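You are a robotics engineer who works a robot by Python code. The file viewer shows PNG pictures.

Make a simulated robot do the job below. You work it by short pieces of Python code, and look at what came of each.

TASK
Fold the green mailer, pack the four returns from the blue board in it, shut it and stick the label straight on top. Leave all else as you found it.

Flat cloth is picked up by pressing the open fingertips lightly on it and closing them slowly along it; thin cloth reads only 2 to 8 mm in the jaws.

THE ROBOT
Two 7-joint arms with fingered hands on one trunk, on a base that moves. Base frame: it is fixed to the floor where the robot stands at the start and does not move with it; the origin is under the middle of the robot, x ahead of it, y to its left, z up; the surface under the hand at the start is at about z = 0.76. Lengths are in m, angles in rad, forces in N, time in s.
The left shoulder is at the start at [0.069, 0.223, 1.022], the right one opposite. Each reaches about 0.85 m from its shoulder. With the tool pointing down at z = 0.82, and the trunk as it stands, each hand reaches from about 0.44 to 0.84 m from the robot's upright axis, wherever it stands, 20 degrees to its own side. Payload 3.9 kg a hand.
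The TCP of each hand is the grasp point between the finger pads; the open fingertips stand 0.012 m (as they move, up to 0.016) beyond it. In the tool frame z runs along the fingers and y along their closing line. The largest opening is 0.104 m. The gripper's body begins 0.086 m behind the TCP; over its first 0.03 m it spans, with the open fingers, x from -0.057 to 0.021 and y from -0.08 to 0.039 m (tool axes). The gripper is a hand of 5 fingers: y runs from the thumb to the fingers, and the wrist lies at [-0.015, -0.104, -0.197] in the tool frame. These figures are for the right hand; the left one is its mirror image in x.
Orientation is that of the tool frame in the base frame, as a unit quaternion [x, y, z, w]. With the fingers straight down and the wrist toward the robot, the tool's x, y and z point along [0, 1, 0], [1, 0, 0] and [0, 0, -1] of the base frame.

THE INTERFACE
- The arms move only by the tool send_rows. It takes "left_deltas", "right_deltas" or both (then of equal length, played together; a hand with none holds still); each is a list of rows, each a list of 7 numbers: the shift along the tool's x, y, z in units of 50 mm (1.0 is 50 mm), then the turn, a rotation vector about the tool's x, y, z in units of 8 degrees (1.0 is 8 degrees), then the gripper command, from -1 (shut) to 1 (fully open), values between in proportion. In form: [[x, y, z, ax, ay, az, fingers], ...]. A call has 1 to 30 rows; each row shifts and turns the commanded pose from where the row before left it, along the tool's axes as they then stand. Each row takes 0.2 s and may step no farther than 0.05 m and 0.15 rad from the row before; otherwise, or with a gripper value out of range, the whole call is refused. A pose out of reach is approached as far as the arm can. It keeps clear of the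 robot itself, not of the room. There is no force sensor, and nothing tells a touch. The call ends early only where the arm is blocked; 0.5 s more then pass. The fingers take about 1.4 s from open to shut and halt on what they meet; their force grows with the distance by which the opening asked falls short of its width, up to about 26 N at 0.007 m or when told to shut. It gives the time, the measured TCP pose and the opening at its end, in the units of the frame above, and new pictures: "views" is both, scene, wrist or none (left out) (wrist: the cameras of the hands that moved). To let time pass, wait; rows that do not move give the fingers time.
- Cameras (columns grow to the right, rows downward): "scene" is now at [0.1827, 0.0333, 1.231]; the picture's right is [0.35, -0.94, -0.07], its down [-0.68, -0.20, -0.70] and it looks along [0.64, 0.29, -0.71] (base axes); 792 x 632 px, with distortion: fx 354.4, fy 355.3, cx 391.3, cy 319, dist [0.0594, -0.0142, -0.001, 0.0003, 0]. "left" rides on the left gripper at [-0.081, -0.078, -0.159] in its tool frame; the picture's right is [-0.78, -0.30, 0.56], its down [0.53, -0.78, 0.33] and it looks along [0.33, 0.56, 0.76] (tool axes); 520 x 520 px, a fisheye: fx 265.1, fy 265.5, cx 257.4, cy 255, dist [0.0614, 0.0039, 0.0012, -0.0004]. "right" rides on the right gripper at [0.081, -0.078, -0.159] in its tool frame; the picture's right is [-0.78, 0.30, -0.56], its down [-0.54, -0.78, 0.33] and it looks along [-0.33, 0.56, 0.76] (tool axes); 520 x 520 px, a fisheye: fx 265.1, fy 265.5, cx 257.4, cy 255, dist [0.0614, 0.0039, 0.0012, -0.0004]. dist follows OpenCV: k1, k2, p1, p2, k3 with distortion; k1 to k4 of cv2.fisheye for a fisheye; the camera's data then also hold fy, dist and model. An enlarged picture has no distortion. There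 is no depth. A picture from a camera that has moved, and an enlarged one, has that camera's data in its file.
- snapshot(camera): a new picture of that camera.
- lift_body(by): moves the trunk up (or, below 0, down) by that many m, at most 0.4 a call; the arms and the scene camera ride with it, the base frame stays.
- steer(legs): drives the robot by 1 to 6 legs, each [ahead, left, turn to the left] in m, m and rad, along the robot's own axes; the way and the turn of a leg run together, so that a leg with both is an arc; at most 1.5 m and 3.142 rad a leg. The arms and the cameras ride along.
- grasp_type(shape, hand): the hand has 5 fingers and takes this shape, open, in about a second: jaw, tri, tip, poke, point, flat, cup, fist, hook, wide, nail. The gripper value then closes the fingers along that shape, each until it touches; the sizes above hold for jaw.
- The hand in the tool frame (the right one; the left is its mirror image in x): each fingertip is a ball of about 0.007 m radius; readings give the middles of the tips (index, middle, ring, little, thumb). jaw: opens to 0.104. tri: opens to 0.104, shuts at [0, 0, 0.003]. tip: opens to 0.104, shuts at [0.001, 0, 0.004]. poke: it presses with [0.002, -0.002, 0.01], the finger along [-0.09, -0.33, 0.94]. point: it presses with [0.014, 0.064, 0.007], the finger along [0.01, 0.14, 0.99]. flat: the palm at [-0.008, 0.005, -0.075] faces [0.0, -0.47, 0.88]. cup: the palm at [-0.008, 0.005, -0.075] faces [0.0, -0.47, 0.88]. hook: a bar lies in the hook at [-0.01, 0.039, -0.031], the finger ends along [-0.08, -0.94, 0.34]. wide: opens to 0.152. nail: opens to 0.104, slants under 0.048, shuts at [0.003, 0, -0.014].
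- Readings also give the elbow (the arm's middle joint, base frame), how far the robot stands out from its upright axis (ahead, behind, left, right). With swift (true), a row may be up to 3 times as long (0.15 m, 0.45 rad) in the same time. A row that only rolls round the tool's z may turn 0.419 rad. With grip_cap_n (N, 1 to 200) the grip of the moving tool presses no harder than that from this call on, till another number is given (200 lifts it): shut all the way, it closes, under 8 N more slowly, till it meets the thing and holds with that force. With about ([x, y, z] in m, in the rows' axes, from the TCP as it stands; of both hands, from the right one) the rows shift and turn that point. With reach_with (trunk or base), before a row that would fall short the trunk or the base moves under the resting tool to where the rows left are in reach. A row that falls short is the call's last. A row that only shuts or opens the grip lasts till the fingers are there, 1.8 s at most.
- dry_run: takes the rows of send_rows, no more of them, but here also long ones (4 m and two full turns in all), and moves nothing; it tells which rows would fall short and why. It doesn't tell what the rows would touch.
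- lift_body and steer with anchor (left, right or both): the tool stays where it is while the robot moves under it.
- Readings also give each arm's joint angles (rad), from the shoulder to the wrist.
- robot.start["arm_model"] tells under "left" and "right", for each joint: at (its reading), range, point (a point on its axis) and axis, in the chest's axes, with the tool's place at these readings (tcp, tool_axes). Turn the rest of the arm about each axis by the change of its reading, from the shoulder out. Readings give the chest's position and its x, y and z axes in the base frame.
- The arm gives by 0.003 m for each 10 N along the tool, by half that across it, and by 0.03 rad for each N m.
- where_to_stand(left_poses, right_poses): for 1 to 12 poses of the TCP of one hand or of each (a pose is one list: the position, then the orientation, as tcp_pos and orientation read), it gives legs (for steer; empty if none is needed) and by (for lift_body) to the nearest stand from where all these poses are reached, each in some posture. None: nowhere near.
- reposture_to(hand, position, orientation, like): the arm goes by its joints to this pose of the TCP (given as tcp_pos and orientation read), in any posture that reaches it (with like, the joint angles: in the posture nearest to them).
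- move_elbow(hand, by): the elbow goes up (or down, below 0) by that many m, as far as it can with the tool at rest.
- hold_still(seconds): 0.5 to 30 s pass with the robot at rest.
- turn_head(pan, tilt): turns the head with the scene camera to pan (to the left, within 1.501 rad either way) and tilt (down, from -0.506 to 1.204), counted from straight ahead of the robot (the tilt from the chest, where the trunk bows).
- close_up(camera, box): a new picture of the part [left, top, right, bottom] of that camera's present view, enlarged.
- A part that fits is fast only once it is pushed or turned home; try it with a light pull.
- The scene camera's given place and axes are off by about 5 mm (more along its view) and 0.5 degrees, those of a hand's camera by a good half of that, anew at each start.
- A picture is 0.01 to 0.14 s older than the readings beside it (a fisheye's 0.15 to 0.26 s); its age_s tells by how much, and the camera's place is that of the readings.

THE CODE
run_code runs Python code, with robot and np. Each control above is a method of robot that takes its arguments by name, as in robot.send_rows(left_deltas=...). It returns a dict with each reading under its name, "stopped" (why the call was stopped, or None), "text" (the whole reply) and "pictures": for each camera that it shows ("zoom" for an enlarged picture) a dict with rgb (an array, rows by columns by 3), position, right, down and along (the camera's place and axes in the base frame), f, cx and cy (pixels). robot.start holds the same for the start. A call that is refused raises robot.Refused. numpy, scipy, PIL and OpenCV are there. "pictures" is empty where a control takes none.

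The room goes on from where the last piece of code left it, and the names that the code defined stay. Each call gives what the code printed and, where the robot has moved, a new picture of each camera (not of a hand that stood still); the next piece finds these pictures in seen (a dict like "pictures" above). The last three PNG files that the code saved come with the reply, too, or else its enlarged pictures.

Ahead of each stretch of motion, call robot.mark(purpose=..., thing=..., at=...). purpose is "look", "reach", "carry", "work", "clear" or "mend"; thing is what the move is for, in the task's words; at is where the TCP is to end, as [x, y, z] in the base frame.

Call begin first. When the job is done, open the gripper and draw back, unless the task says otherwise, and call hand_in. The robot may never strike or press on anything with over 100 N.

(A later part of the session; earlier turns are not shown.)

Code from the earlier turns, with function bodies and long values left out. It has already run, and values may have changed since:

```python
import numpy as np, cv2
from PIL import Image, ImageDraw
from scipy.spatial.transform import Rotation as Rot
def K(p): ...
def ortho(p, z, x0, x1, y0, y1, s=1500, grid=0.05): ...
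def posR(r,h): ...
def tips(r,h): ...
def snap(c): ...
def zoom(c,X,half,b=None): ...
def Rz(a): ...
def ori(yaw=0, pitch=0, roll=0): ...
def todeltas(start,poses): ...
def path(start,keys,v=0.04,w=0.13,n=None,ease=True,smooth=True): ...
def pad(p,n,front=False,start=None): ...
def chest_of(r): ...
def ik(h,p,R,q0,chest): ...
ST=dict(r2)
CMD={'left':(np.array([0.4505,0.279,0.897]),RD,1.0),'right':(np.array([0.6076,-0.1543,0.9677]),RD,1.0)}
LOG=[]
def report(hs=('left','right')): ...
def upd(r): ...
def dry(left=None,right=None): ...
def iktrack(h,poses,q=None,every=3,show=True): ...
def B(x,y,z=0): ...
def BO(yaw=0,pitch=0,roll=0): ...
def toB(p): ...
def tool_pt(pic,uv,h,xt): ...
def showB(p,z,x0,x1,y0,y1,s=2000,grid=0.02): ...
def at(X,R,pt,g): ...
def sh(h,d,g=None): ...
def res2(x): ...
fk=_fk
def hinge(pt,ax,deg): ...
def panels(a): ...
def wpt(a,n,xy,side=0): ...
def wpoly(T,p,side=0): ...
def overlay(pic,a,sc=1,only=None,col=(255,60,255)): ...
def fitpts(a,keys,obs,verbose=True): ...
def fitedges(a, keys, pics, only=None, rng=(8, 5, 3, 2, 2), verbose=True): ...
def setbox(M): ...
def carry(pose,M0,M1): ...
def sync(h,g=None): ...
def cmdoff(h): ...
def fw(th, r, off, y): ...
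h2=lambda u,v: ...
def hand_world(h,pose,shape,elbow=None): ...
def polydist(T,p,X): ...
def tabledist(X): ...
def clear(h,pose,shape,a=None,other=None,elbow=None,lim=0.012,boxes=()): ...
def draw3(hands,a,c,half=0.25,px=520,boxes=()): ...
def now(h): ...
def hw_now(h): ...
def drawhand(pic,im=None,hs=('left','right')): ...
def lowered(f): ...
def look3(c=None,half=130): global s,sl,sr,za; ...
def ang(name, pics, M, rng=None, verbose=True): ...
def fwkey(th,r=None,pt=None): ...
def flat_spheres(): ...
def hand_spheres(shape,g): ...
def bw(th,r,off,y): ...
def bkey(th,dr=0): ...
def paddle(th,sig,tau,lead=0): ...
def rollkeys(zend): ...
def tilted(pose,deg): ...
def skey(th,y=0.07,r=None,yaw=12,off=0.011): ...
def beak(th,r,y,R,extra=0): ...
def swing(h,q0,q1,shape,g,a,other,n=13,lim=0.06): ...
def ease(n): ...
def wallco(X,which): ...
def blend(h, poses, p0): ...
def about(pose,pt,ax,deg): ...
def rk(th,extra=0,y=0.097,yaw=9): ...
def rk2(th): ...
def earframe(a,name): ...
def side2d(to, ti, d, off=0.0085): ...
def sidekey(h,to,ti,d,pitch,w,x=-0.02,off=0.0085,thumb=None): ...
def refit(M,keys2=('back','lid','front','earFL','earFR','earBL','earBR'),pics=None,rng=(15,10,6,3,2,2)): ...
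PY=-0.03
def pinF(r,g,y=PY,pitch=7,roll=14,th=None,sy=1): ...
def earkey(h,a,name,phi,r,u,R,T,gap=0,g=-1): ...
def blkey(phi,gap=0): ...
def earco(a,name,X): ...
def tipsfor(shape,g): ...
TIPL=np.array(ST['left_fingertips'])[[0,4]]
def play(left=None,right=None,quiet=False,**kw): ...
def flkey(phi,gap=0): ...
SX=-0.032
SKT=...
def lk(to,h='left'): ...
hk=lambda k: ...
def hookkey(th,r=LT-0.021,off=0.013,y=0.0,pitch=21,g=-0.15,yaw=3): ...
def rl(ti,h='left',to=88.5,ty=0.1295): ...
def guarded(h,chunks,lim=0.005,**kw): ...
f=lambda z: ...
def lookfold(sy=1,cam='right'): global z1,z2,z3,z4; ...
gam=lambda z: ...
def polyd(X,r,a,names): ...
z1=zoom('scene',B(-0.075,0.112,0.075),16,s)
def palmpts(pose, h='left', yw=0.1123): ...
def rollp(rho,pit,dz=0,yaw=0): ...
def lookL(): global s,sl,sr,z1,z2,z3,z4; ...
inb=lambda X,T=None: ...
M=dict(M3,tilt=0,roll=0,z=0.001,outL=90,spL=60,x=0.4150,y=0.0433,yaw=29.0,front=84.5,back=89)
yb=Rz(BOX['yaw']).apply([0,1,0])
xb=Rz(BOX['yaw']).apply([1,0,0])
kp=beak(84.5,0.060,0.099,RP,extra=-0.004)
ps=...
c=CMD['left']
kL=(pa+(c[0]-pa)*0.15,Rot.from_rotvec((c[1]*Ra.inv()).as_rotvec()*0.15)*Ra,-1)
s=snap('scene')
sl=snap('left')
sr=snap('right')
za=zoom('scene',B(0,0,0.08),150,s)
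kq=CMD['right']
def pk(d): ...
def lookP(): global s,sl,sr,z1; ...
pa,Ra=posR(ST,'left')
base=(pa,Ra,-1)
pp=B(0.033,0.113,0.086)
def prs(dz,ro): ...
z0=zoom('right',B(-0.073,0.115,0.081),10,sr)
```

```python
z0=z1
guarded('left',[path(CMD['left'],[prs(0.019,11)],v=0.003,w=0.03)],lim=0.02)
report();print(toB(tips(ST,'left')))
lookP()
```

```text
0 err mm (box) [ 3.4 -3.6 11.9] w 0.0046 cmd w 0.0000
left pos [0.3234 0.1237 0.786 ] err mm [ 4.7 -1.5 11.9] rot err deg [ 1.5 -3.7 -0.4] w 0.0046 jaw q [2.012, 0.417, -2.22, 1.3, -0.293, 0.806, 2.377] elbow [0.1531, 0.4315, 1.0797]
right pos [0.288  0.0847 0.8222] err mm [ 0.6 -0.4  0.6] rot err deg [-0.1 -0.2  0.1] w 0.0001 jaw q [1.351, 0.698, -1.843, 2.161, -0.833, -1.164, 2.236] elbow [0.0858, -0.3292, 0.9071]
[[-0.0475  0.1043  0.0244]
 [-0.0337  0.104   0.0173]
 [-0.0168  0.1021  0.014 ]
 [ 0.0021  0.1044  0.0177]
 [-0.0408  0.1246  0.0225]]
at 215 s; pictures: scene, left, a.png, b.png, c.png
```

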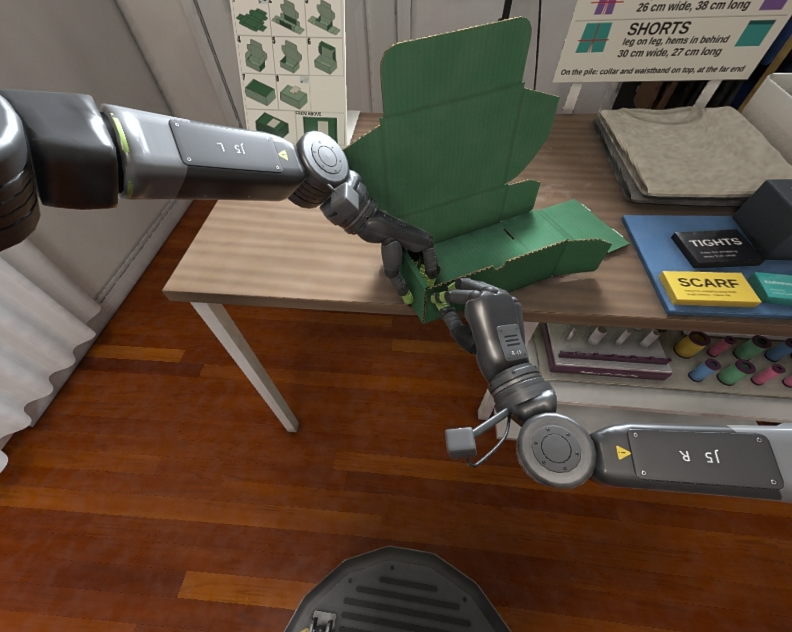

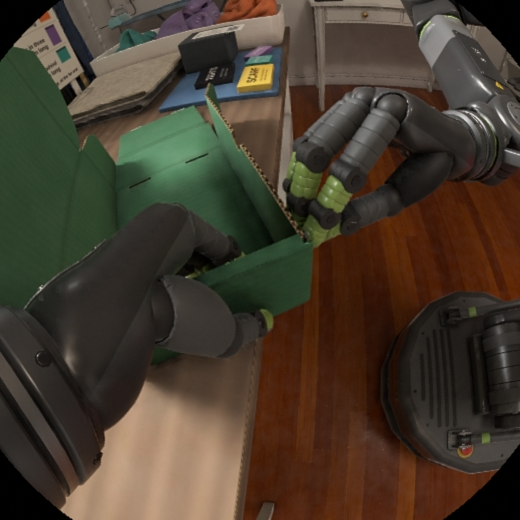

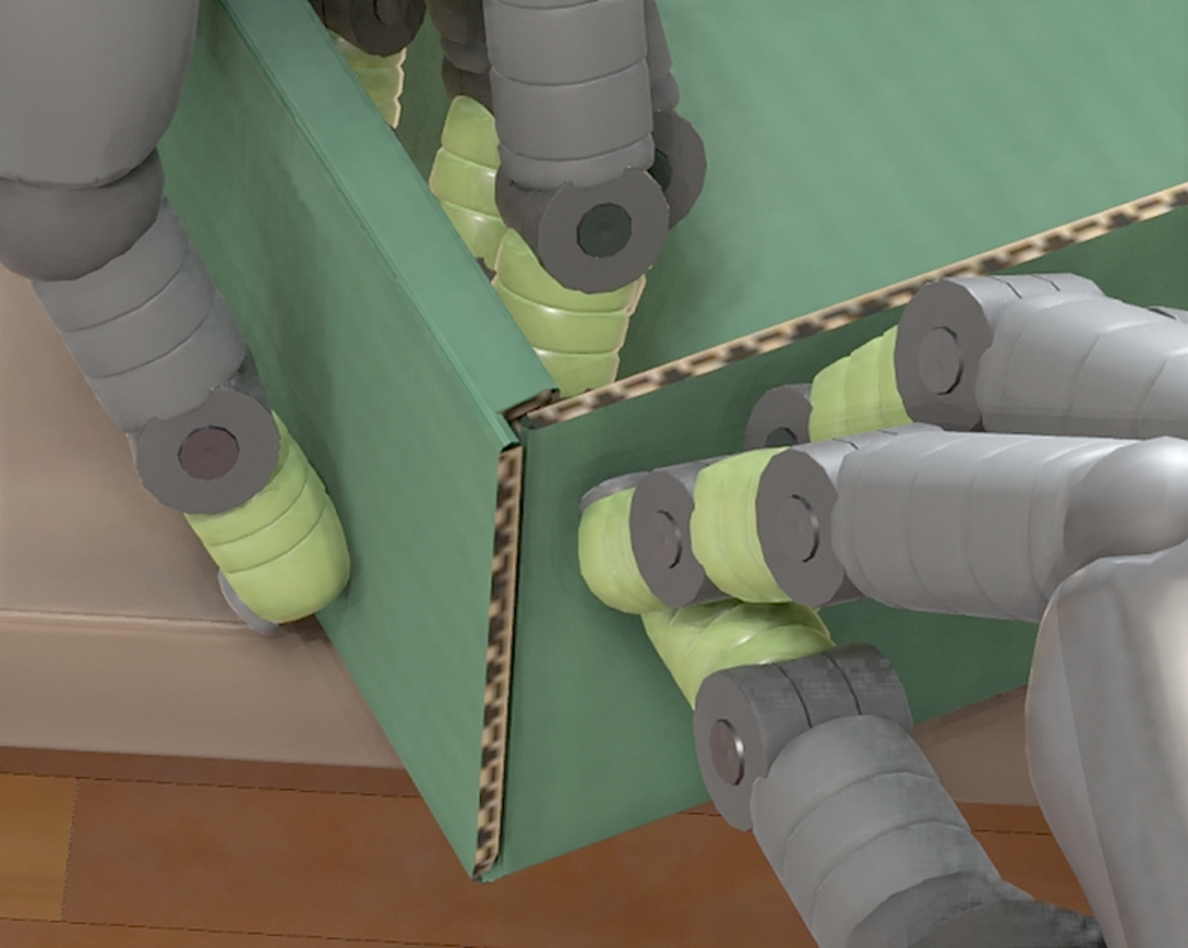

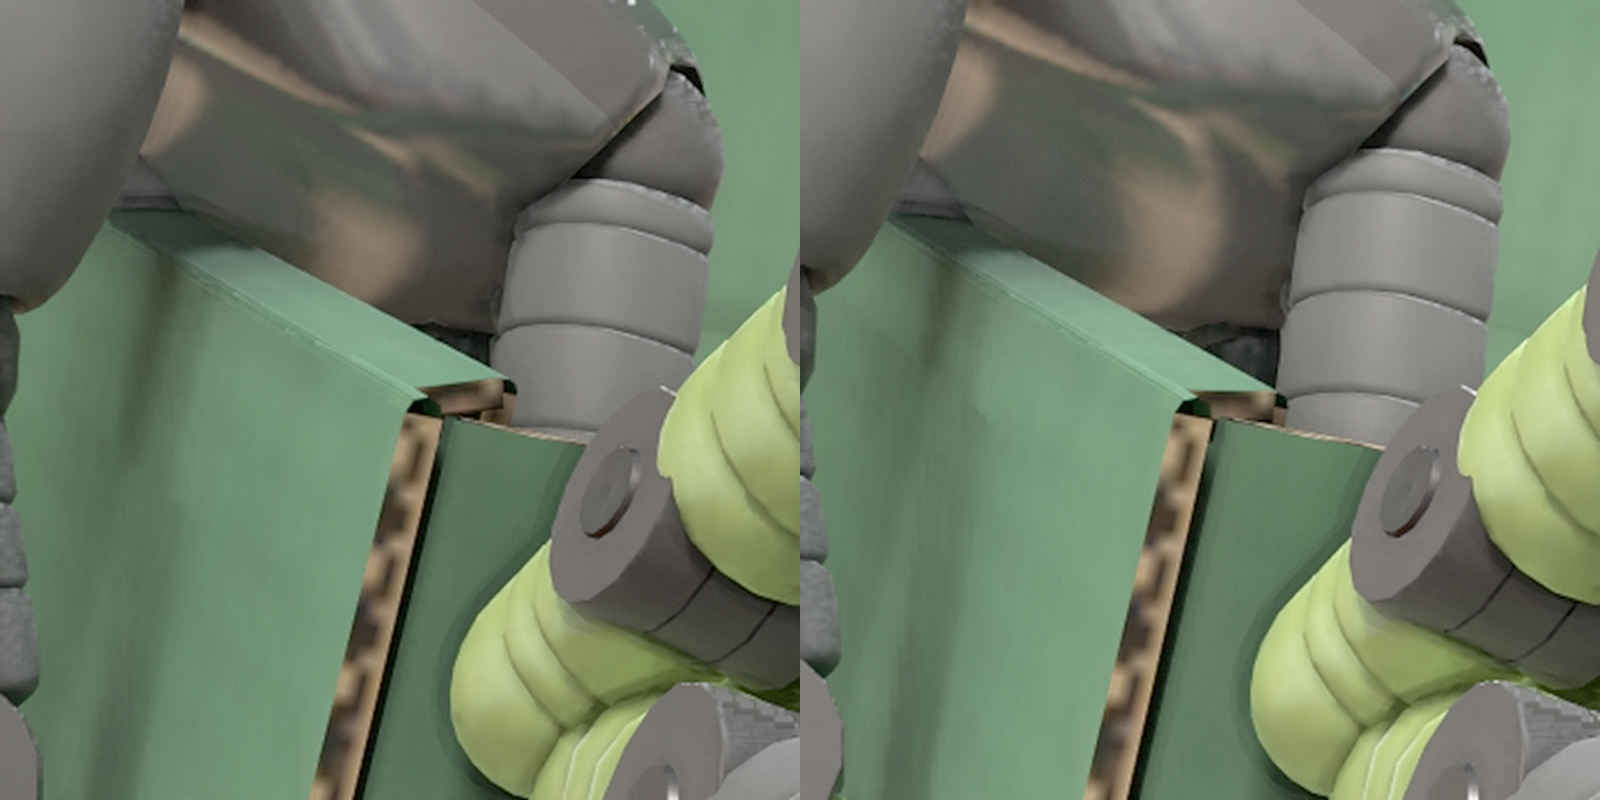

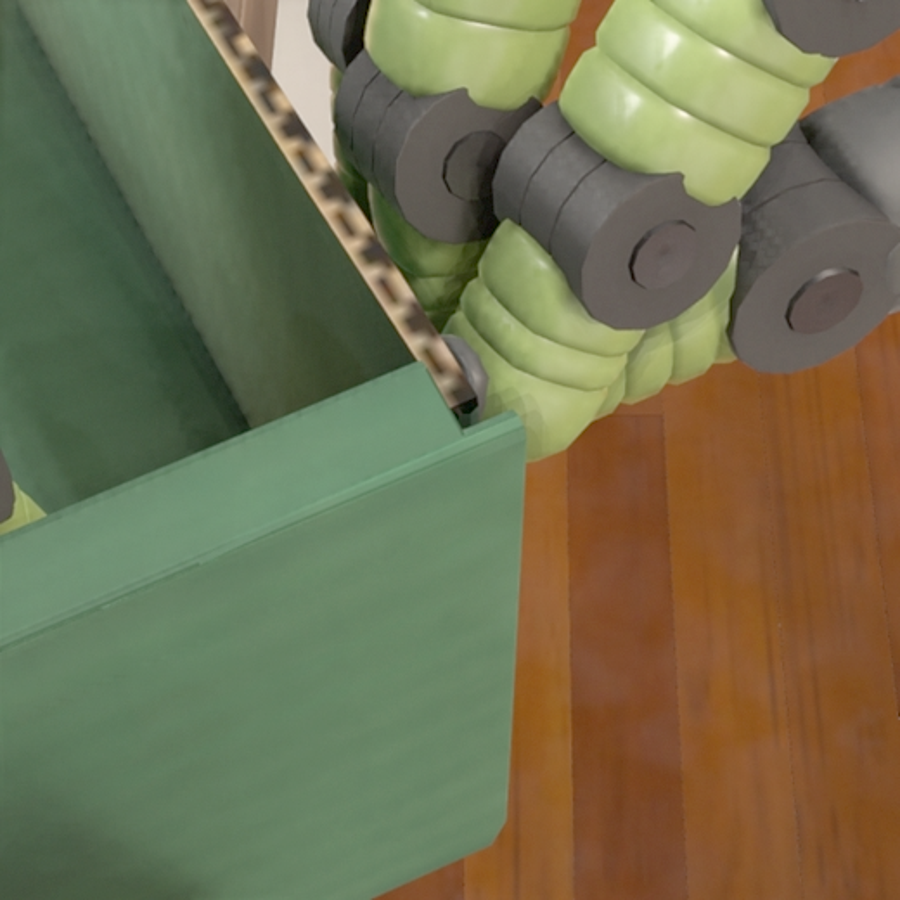

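```python
z0=z1
k=about(prs(0.0238,12.5),tips(ST,'left')[4],xb,1.0)
guarded('left',[pad(path(CMD['left'],[k],v=0.003,w=0.03),6)],lim=0.02)
report();print(toB(tips(ST,'left')))
lookP()
```

```text
0 err mm (box) [ 5.6 -6.1 13.5] w 0.0045 cmd w 0.0000
left pos [0.3247 0.1231 0.7848] err mm [ 7.8 -2.6 13.5] rot err deg [ 1.6 -4.7 -0.6] w 0.0045 jaw q [2.009, 0.41, -2.222, 1.286, -0.29, 0.824, 2.384] elbow [0.1522, 0.4285, 1.0826]
right pos [0.2877 0.0848 0.8223] err mm [ 0.3 -0.3  0.7] rot err deg [-0.1 -0.2  0.1] w 0.0001 jaw q [1.351, 0.698, -1.841, 2.161, -0.831, -1.164, 2.236] elbow [0.0858, -0.3292, 0.9071]
[[-0.0467  0.1032  0.0231]
 [-0.0329  0.1029  0.0159]
 [-0.0161  0.101   0.0124]
 [ 0.0029  0.1033  0.016 ]
 [-0.04    0.1235  0.0214]]
at 216 s; pictures: scene, a.png, b.png, c.png
```

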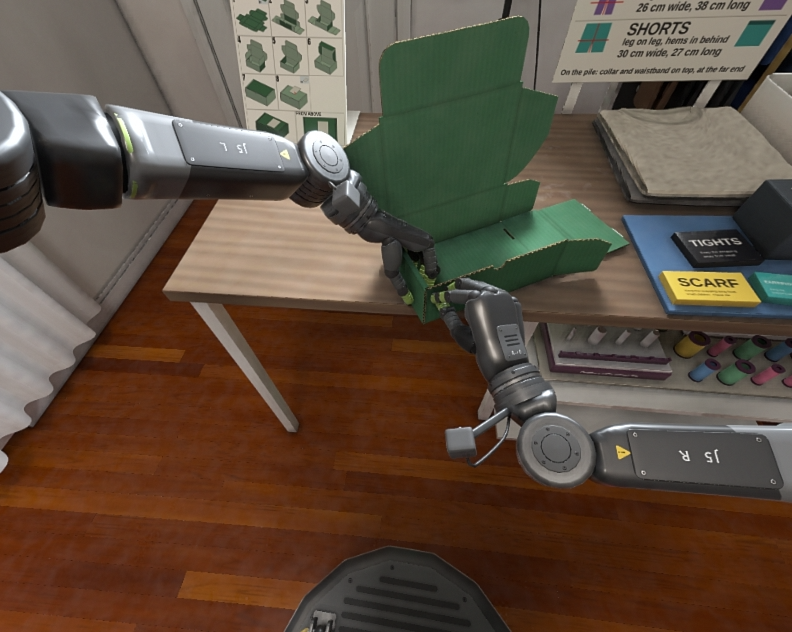

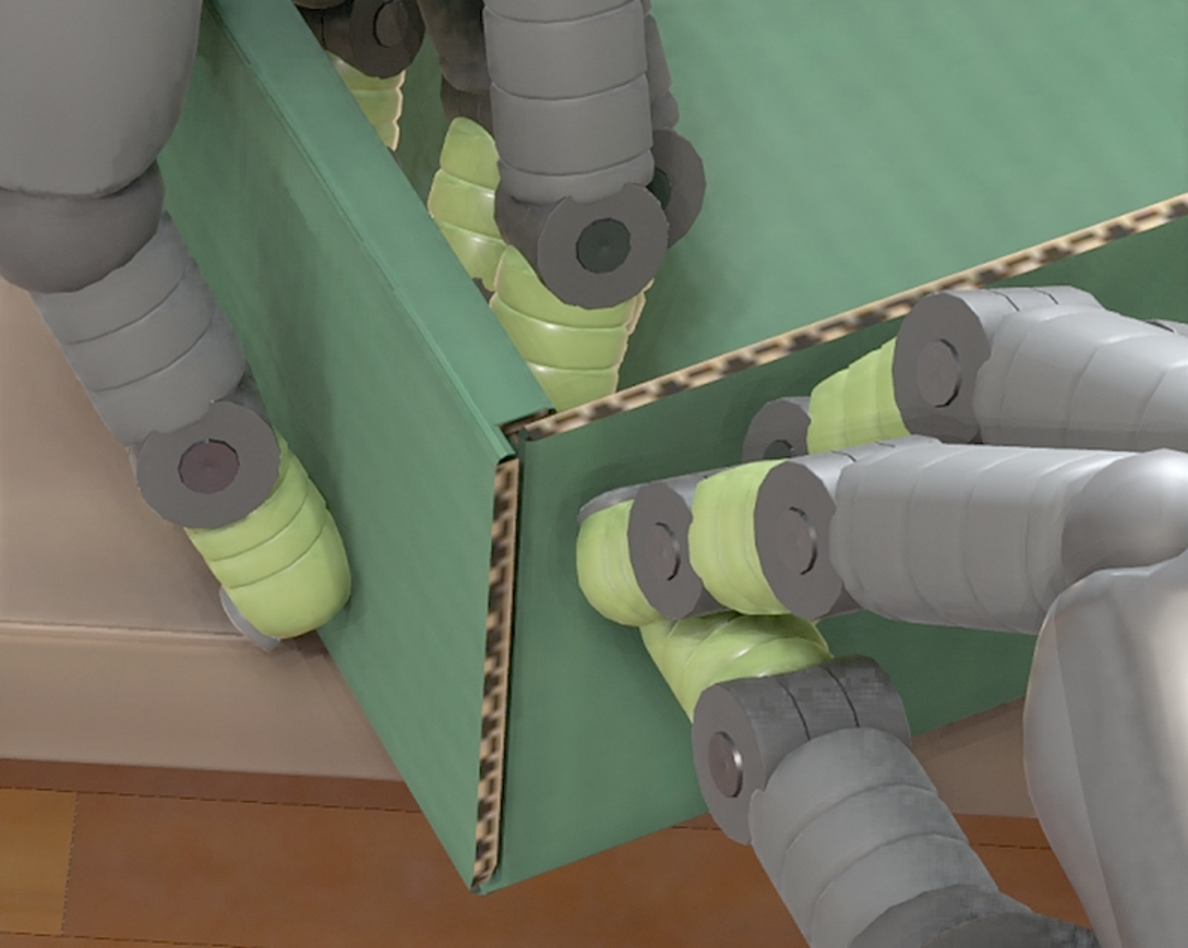

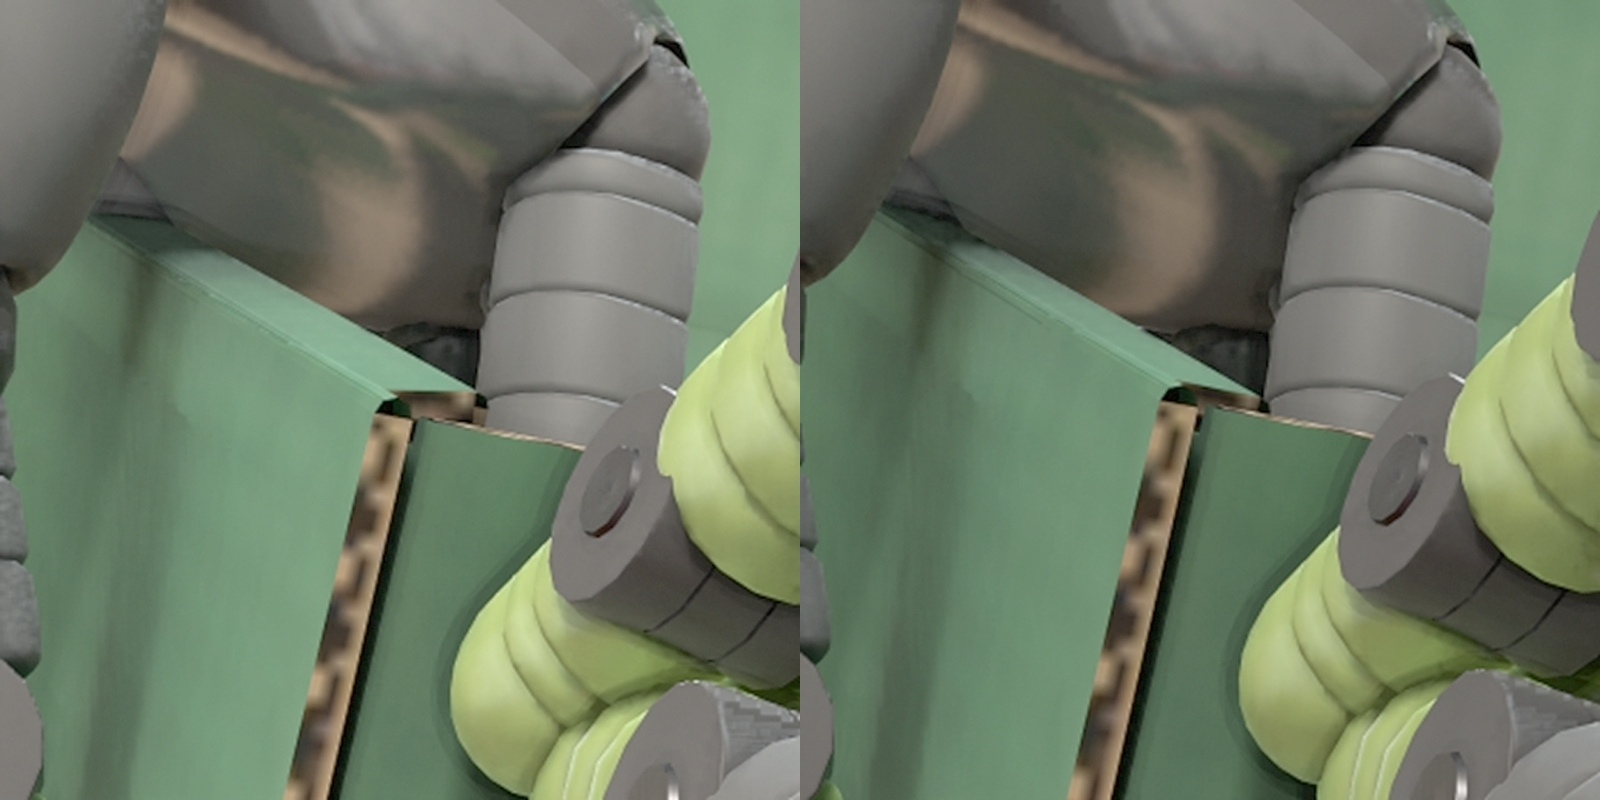

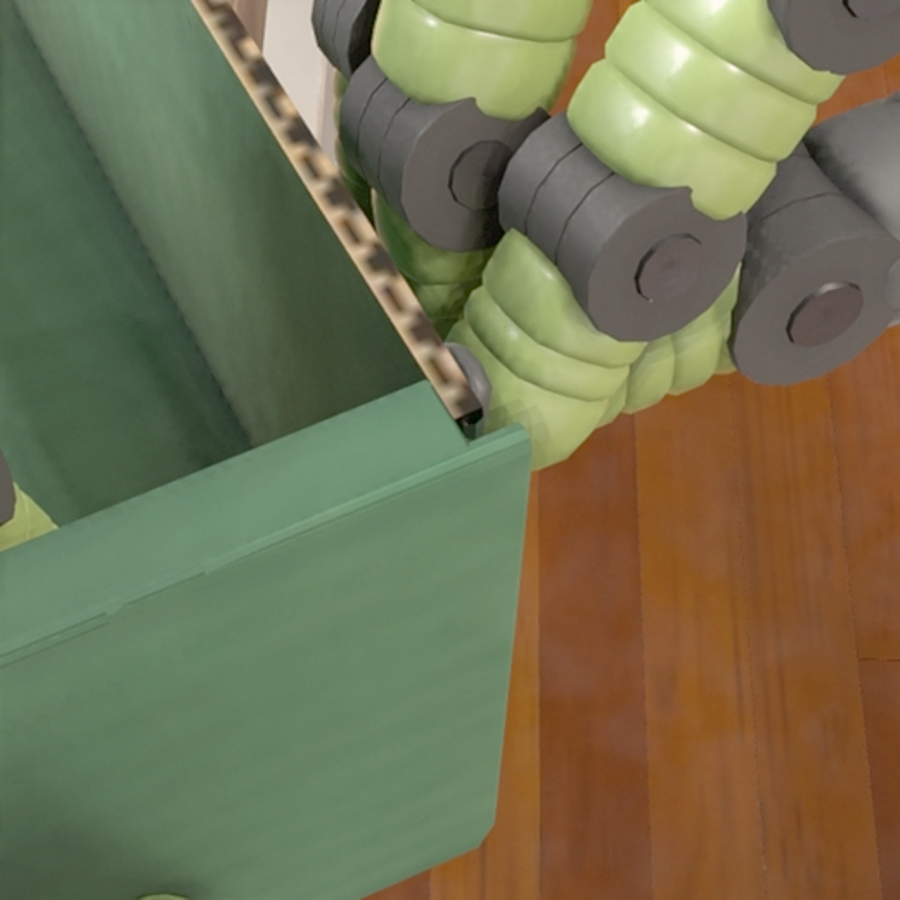

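```python
z0=z1
pa,Ra=posR(ST,'left');tt=tips(ST,'left')[4]
k=about((pa+[0,0,0.004],Ra,0.020/0.052-1),tt,yb,-6)
robot.mark(purpose='clear',thing='left wall of the mailer',at=[float(v) for v in k[0]])
k0=(pa+[0,0,0.001],Ra,-1)
play(left=path(CMD['left'],[k0,k],v=0.008,w=0.06))
print(toB(tips(ST,'left')))
lookP()
```

```text
left pos [0.3229 0.1221 0.7896] err mm [-1.1 -0.6  0.9] rot err deg [ 0.1  0.2 -0.4] w 0.0183 jaw q [2.086, 0.41, -2.264, 1.393, -0.349, 0.716, 2.414] elbow [0.1482, 0.4292, 1.1008]
clock 218.4
[[-0.0504  0.0969  0.0271]
 [-0.034   0.0965  0.0211]
 [-0.0166  0.0942  0.0184]
 [ 0.0011  0.0922  0.0246]
 [-0.0425  0.1321  0.0268]]
at 218 s; pictures: scene, left, a.png, b.png, c.png
```

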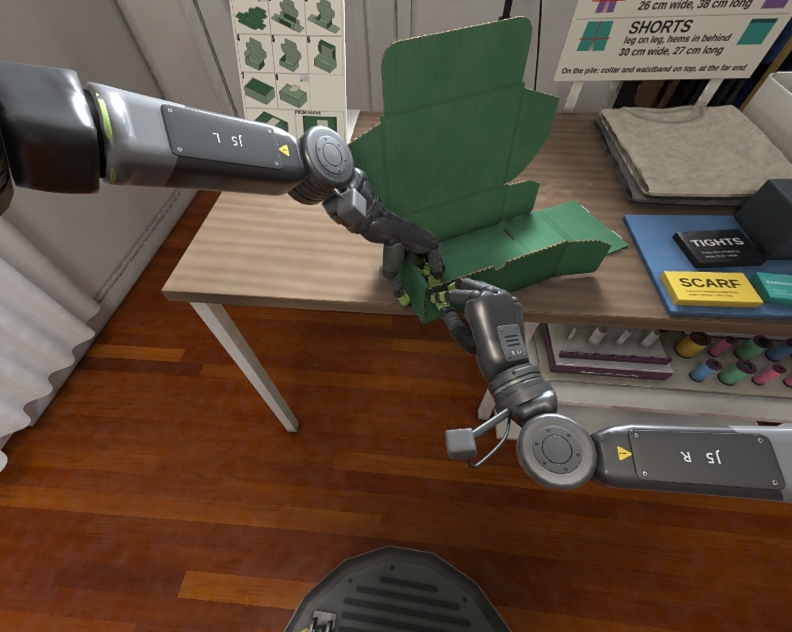

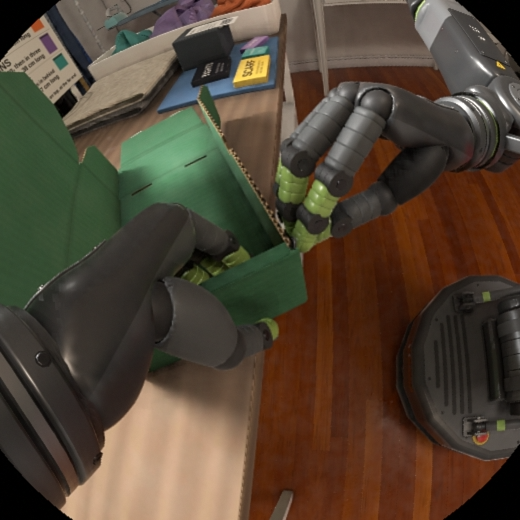

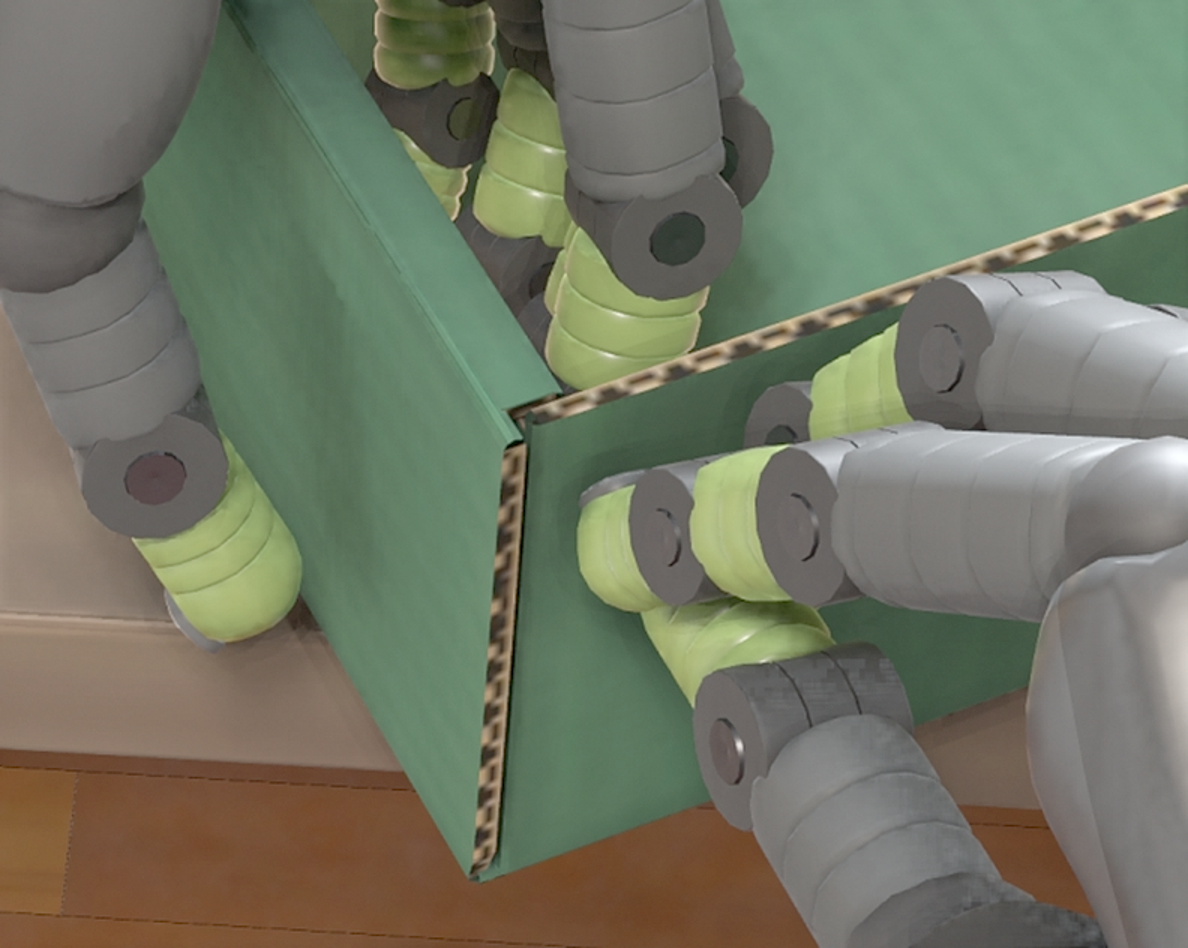

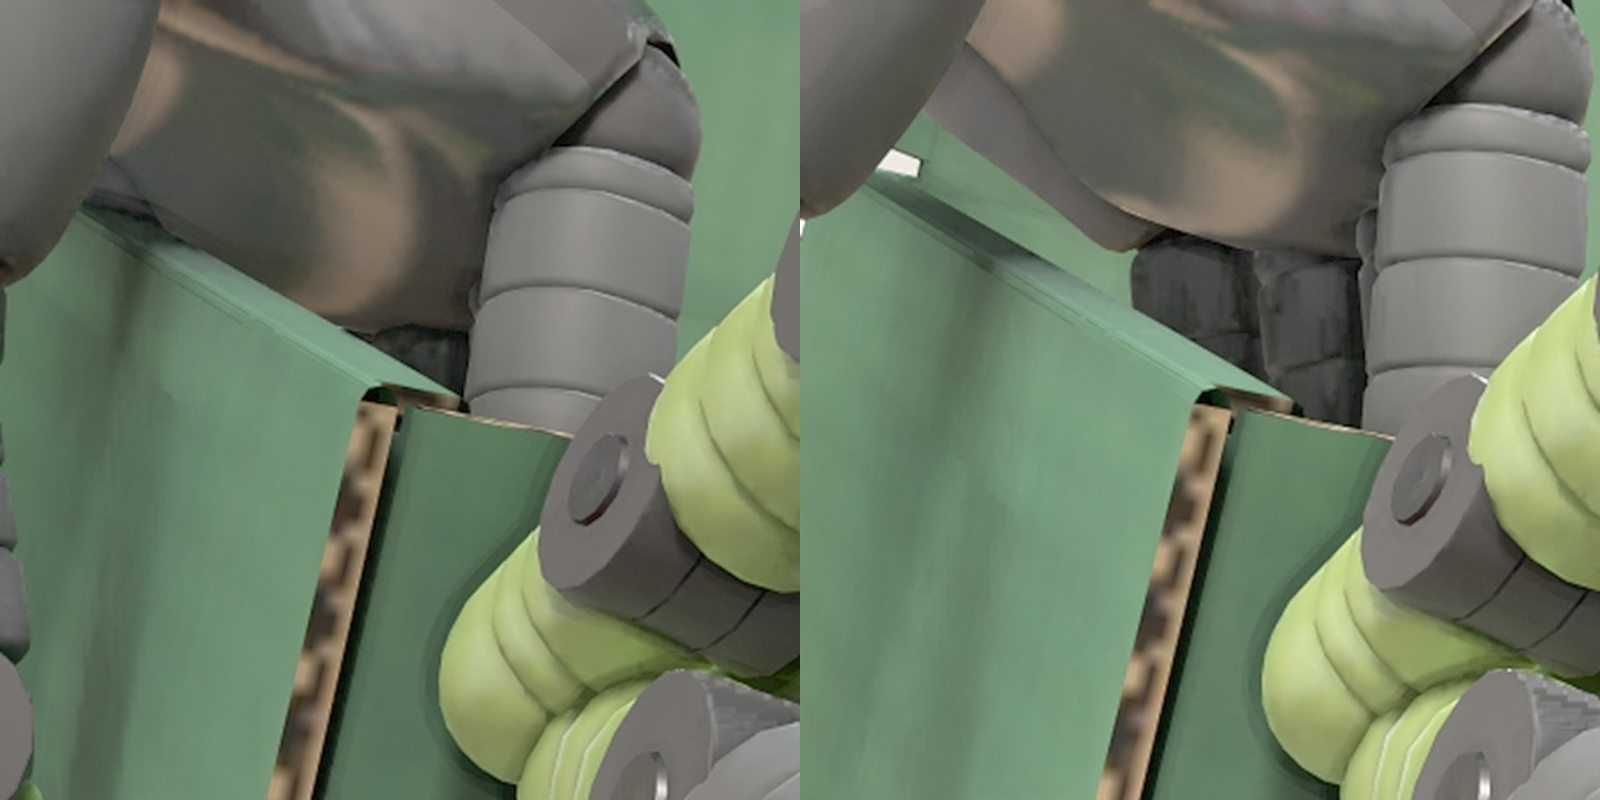

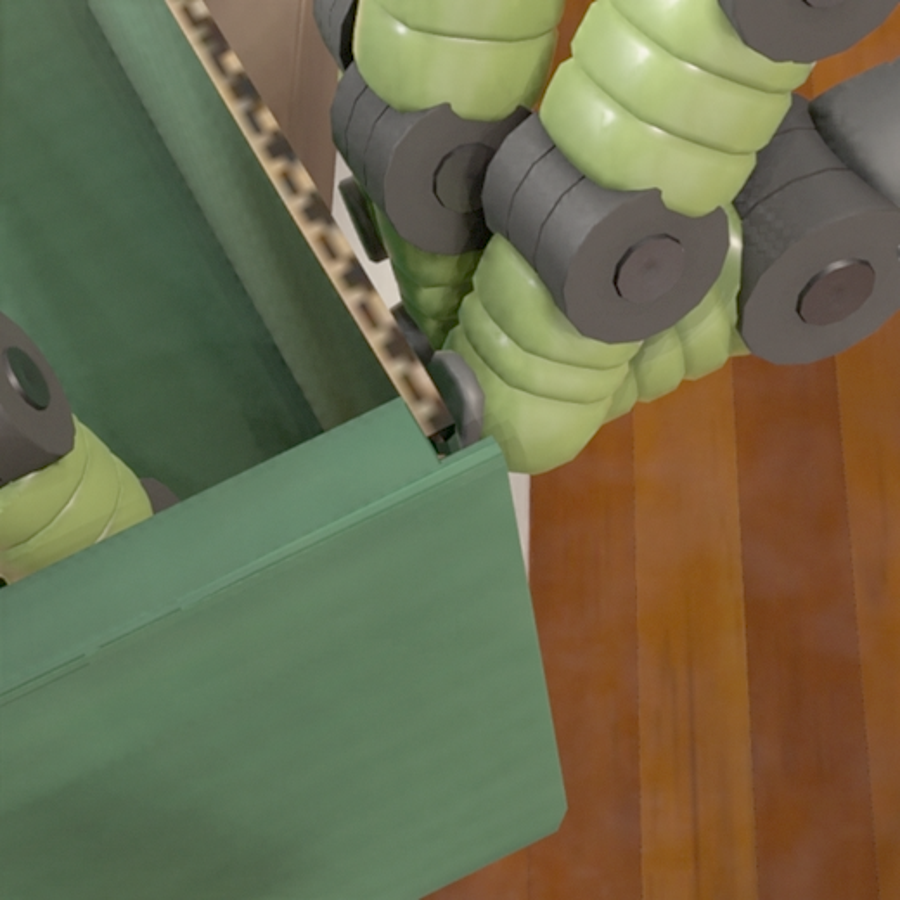

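```python
za=zoom('scene',B(0,0,0.08),150,s)
M=fitedges(dict(M,spL=90,front=90,x=0.417,yaw=30.5,z=0.001),['x','y','yaw','front','back','lid','flap','earFR','earBR','wingL','wingR'],[za,sl,sr],only=['floor','front','outL','outR','inR','earFR','earBR','back','lid','flap','wing']);setbox(M)
overlay(za,M,1.5).save('a.png')
zi=zoom('scene',[0.47,-0.38,0.78],90,s)
ortho(zi,0.785,0.33,0.66,-0.56,-0.2,3000,0.02).save('b.png')
Image.fromarray(gam(zi)).resize((1188,948),Image.BICUBIC).save('c.png')
for r in LOG:
    if 100<r['clock']<180: print(round(r['clock'],1),'L',r['left_joint angles'],'R',r['right_joint angles'],np.round(r['right_tcp_pos'],3))
print(PY,SX,SKT,TIPL)
```

```text
{'x': 0.4187, 'y': 0.0452, 'yaw': 30.5505, 'front': 90.904, 'back': 86.4419, 'lid': -3.0362, 'flap': 12.1883, 'earFR': -16.0933, 'earBR': -1.6125, 'wingL': 26.5017, 'wingR': 2.5949} n 695 med mm 0.96
107.8 L [0.824, 0.632, -0.405, 1.796, 1.525, -1.473, 0.061] R [1.246, 0.724, -1.894, 2.365, -0.918, -1.213, 1.758] [0.265 0.092 0.81 ]
109.6 L [0.775, 0.661, -0.419, 1.916, 1.395, -1.398, 0.042] R [1.288, 0.695, -1.869, 2.332, -0.855, -1.196, 1.765] [0.282 0.1   0.818]
120.0 L [0.85, 0.698, -0.257, 1.496, 1.496, -1.122, 0.429] R [1.288, 0.695, -1.869, 2.334, -0.855, -1.197, 1.763] [0.282 0.1   0.819]
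135.9 L [0.873, 0.541, -0.368, 1.386, 1.342, -0.995, 0.429] R [2.059, 0.756, -2.136, 1.834, 1.185, -0.433, 1.005] [ 0.35  -0.011  0.792]
139.4 L [0.819, 0.169, -0.658, 1.806, -0.129, -1.435, 1.758] R [2.065, 0.757, -2.133, 1.838, 1.187, -0.436, 1.004] [ 0.351 -0.013  0.791]
143.2 L [0.913, 0.178, -0.75, 1.712, -0.119, -1.459, 1.874] R [2.065, 0.757, -2.133, 1.84, 1.185, -0.438, 1.005] [ 0.351 -0.012  0.791]
150.0 L [0.288, 0.621, -0.557, 2.51, -0.07, -1.251, 1.892] R [2.061, 0.756, -2.135, 1.833, 1.187, -0.435, 1.004] [ 0.35  -0.012  0.792]
160.8 L [1.021, 0.295, -0.82, 1.869, 0.407, -1.548, 1.251] R [2.063, 0.757, -2.133, 1.838, 1.182, -0.438, 1.009] [ 0.35  -0.012  0.792]
170.7 L [0.234, 0.967, -0.532, 1.525, 0.161, 1.192, 0.785] R [2.032, 0.759, -2.108, 1.759, 1.55, -0.393, 0.534] [ 0.35  -0.012  0.793]
176.0 L [0.813, 0.89, -0.852, 1.813, -0.099, 0.456, 1.164] R [2.03, 0.757, -2.107, 1.759, 1.546, -0.391, 0.536] [ 0.351 -0.011  0.791]
178.1 L [1.738, 0.846, -1.827, 1.826, -0.248, 0.108, 1.686] R [2.028, 0.757, -2.108, 1.756, 1.546, -0.391, 0.532] [ 0.352 -0.013  0.792]
179.3 L [1.77, 0.866, -1.85, 1.845, -0.244, 0.115, 1.696] R [2.03, 0.759, -2.108, 1.758, 1.545, -0.391, 0.536] [ 0.352 -0.013  0.792]
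-0.03 -0.032 [[-11.       0.       0.058   80.       0.022 ]
 [  0.       0.       0.058   80.       0.022 ]
 [ 12.       4.       0.058   79.       0.022 ]
 [ 30.      11.       0.057   76.       0.026 ]
 [ 50.      20.       0.056   71.       0.042 ]
 [ 70.      29.       0.054   66.       0.066 ]
 [ 82.      38.       0.0525  64.       0.08  ]] [[-0.0026 -0.0049  0.0001]
 [ 0.0066  0.0024 -0.0003]]
at 218 s; pictures: a.png, b.png, c.png
```

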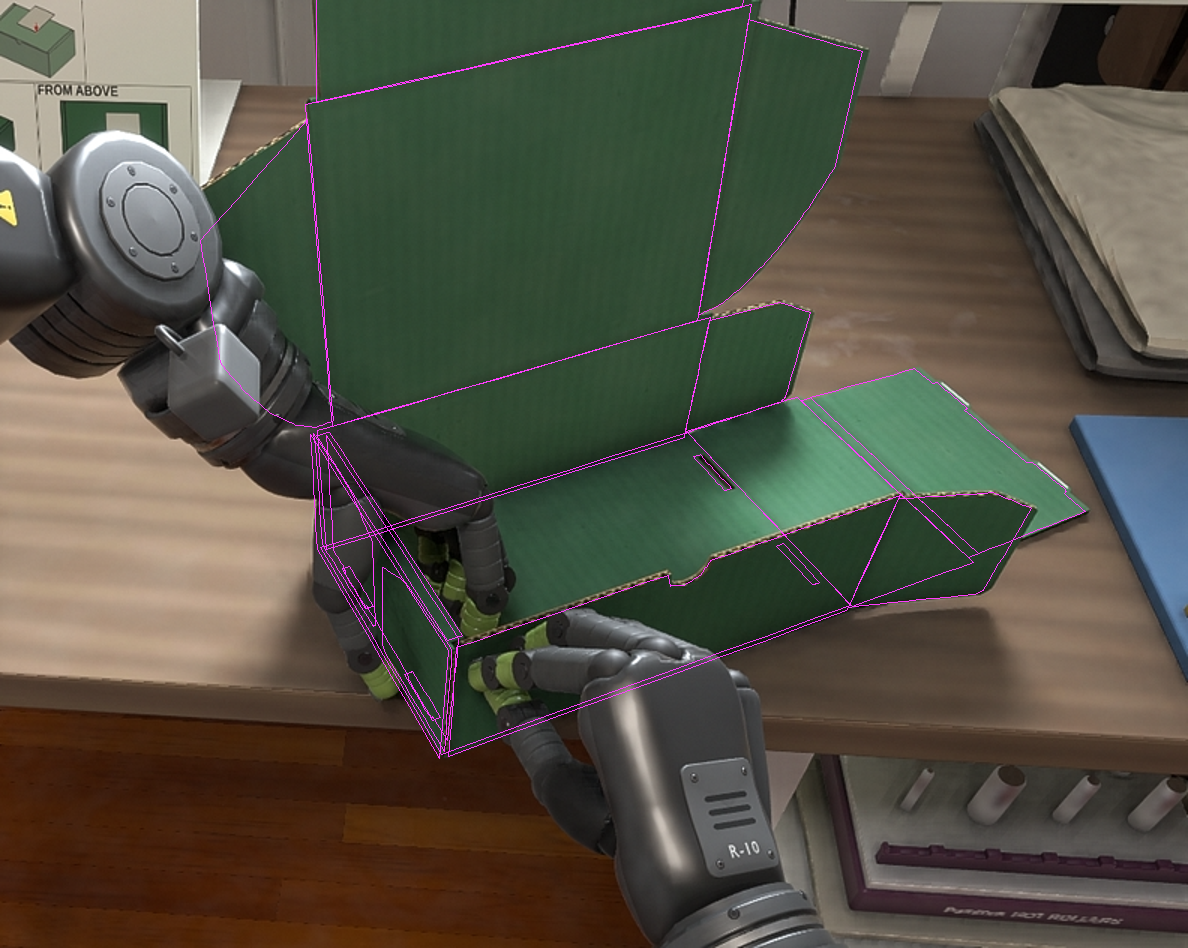

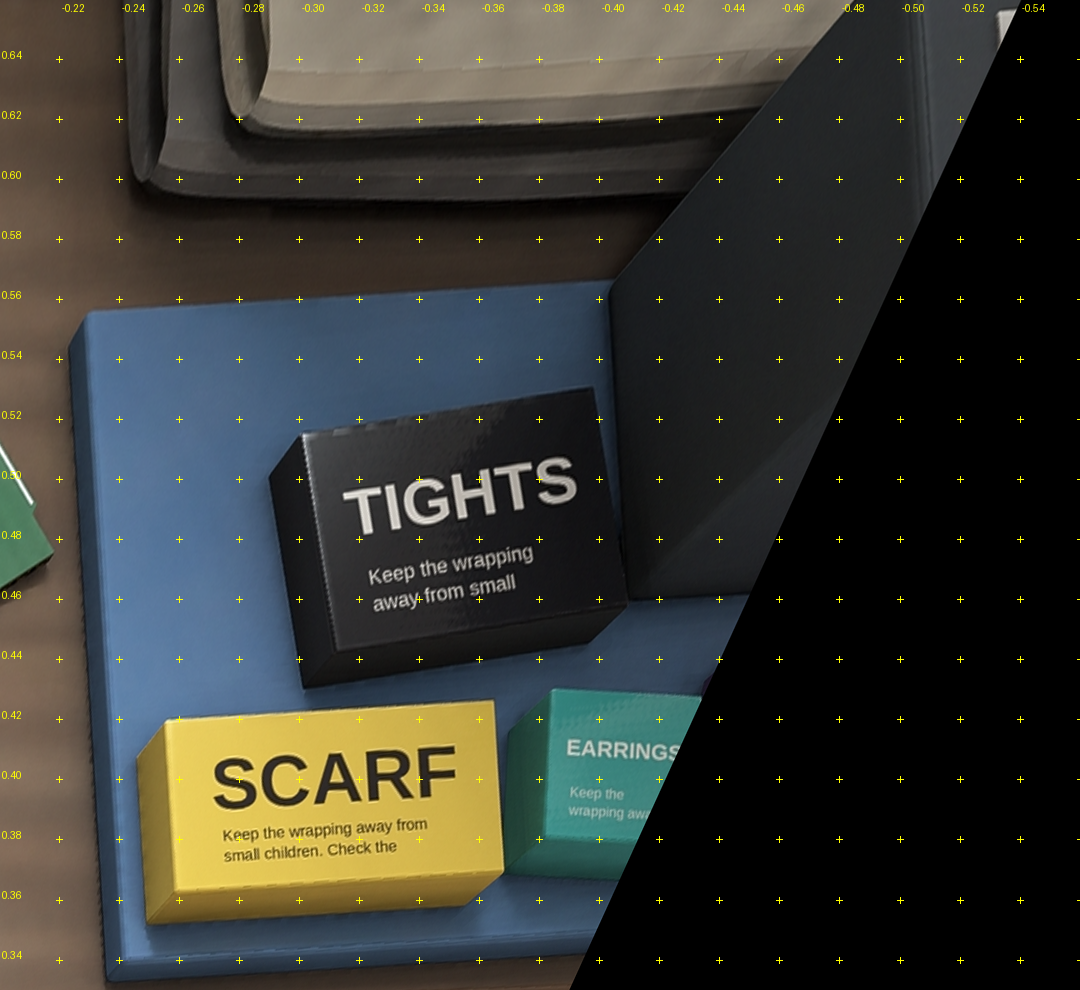

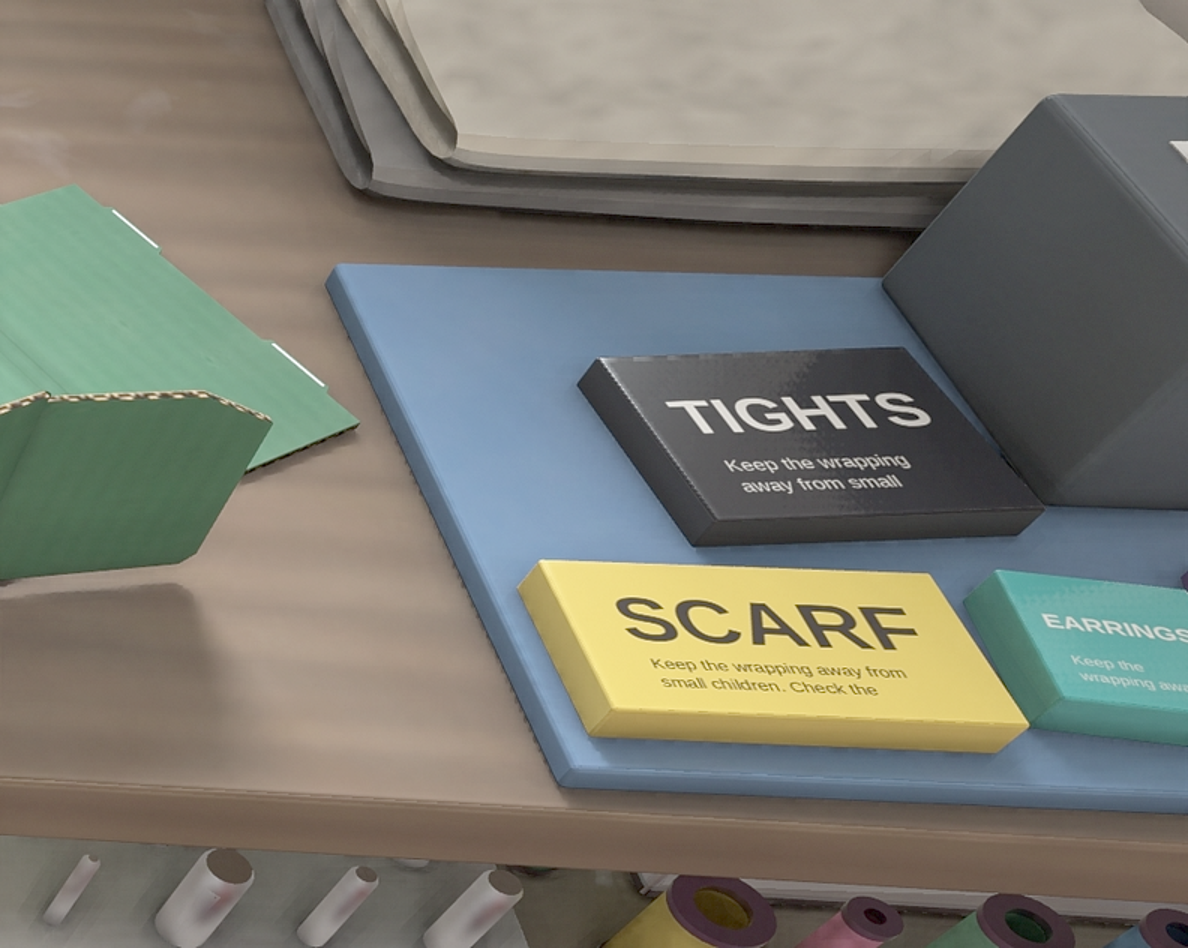

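```python
M=fitedges(dict(M,wingL=-5,flap=-2,lid=0,back=89,wingR=0),['x','y','yaw','front','back','lid','earFR','earBR'],[za,sr],only=['floor','front','outL','outR','inR','earFR','earBR','back','lid','flap','wingR']);setbox(M)
OBS=[('board',np.array([0.465,-0.43,0.765]),2.5,np.array([0.112,0.19,0.005])),('scarf',np.array([0.394,-0.312,0.777]),3.5,np.array([0.029,0.055,0.008])),('tights',np.array([0.486,-0.356,0.777]),9,np.array([0.037,0.049,0.008])),('printer',np.array([0.53,-0.49,0.81]),2.5,np.array([0.055,0.065,0.045])),('clothes',np.array([0.75,-0.42,0.78]),0,np.array([0.13,0.17,0.02]))]
M1=dict(M,x=0.405,y=0.14,yaw=-25.0)
ch=chest_of(ST)
def qrep(h,ps,shape,Ms,other=None,every=2,lim=0.01,q=None):
    qs=iktrack(h,ps,q=q,show=False)
    for i,(p,qq) in enumerate(zip(ps,qs)):
        if i%every==0 or i==len(ps)-1:
            pp_,RR,J=fk(h,qq,chest_of(ST));a=Ms[i] if isinstance(Ms,list) else Ms;o=other[min(i,len(other)-1)] if isinstance(other,list) else other
            print(i,p[0].round(3),qq.round(2),'e%.0f'%(1000*np.linalg.norm(pp_-p[0])),clear(h,p,shape,a,other=o,elbow=J[3],lim=lim,boxes=OBS))
    return qs
GO=0.045/0.052-1
kpin=pinF(0.030,GO,y=0.018,pitch=7,roll=14,th=89,sy=-1)
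c=CMD['left']
keysL=[(c[0]+[0,0,0.045]-xb*0.004,BO(-90,-2,0)*Rot.identity() if 0 else about(c,c[0],yb,-8)[1],-0.4),(B(-0.05,0.105,0.115),BO(-68,3,-5),-0.3),(B(-0.072,0.045,0.125),BO(-18,7,-12),GO),(kpin[0]+[0,0,0.05],kpin[1],GO),kpin]
psL=path(c,keysL,v=[0.025,0.035,0.04,0.035,0.022])
qs=qrep('left',psL,'jaw',M)
kc=(kpin[0],kpin[1],-1)
ts=np.linspace(0,1,7)[1:]
Mc=lambda t:dict(M,x=M['x']+(M1['x']-M['x'])*t+0.02*np.sin(np.pi*t),y=M['y']+(M1['y']-M['y'])*(1-(1-t)**1.5),yaw=M['yaw']+(M1['yaw']-M['yaw'])*t)
psC=path(kc,[carry(kc,M,Mc(t)) for t in ts],v=0.02,w=0.09)
qs2=qrep('left',psC,'jaw',None,q=qs[-1])
dry(left=psL+psC)
```

```text
{'x': 0.419, 'y': 0.0453, 'yaw': 30.5158, 'front': 90.4175, 'back': 85.8674, 'lid': 1.7403, 'earFR': -15.4301, 'earBR': 0.5271} n 490 med mm 0.86
0 [0.323 0.122 0.803] [ 2.13  0.41 -2.28  1.42 -0.37  0.69  2.44] e0 earFL:i3 9 | outL:t3 7 | inL:i3 5,m3 6,r3 8
2 [0.321 0.12  0.843] [ 2.32  0.39 -2.37  1.58 -0.41  0.54  2.58] e0 
4 [0.322 0.115 0.867] [ 2.53  0.29 -2.54  1.74 -0.44  0.28  2.88] e0 
6 [0.323 0.107 0.877] [ 2.54  0.31 -2.54  1.76 -0.41  0.22  2.97] e2 
8 [0.325 0.093 0.881] [ 2.52  0.33 -2.54  1.8  -0.25  0.08  2.97] e4 
10 [0.329 0.073 0.884] [ 2.67  0.02 -2.5   1.88  1.26 -0.48  2.04] e0 
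12 [0.333 0.053 0.885] [ 2.67 -0.1  -2.46  1.82  1.4  -0.65  2.21] e0 
14 [0.34  0.03  0.867] [ 2.61 -0.24 -2.43  1.69  1.55 -0.81  2.35] e0 
16 [0.343 0.022 0.828] [ 2.52 -0.35 -2.47  1.61  1.58 -0.88  2.49] e0 
18 [0.343 0.022 0.795] [ 2.44 -0.37 -2.5   1.6   1.51 -0.88  2.57] e0 
0 [0.344 0.032 0.795] [ 2.45 -0.34 -2.52  1.64  1.45 -0.83  2.58] e0 
2 [0.349 0.07  0.795] [ 2.44 -0.16 -2.54  1.78  1.14 -0.75  2.59] e0 
4 [0.353 0.105 0.795] [ 2.41  0.05 -2.54  1.87  0.88 -0.69  2.5 ] e0 
6 [0.353 0.137 0.795] [ 2.38  0.25 -2.54  1.91  0.7  -0.58  2.35] e0 
8 [0.35  0.165 0.795] [ 2.36  0.42 -2.54  1.92  0.62 -0.43  2.13] e0 
10 [0.344 0.186 0.795] [ 2.34  0.54 -2.54  1.89  0.71 -0.25  1.79] e0 
11 [0.343 0.19  0.795] [ 2.34  0.57 -2.54  1.88  0.79 -0.21  1.66] e0 
left hand would fall short: row 4, 5, 6, 7, 8, 9, 10, 11, 12, 13, 14, 15, 16 (row 4: joint 3, 7 at its end (1 is at the shoulder); short by 0.008 m and 0.175 rad; another posture of the arm reaches the last pose; with reach_with the robot looks for a place from which the rows are in reach)
left fingertips at the last pose, as now bent (base frame): [[0.355, 0.176, 0.794], [0.362, 0.191, 0.791], [0.37, 0.206, 0.79], [0.377, 0.222, 0.798], [0.326, 0.195, 0.79]]
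at 218 s; pictures: scene
```

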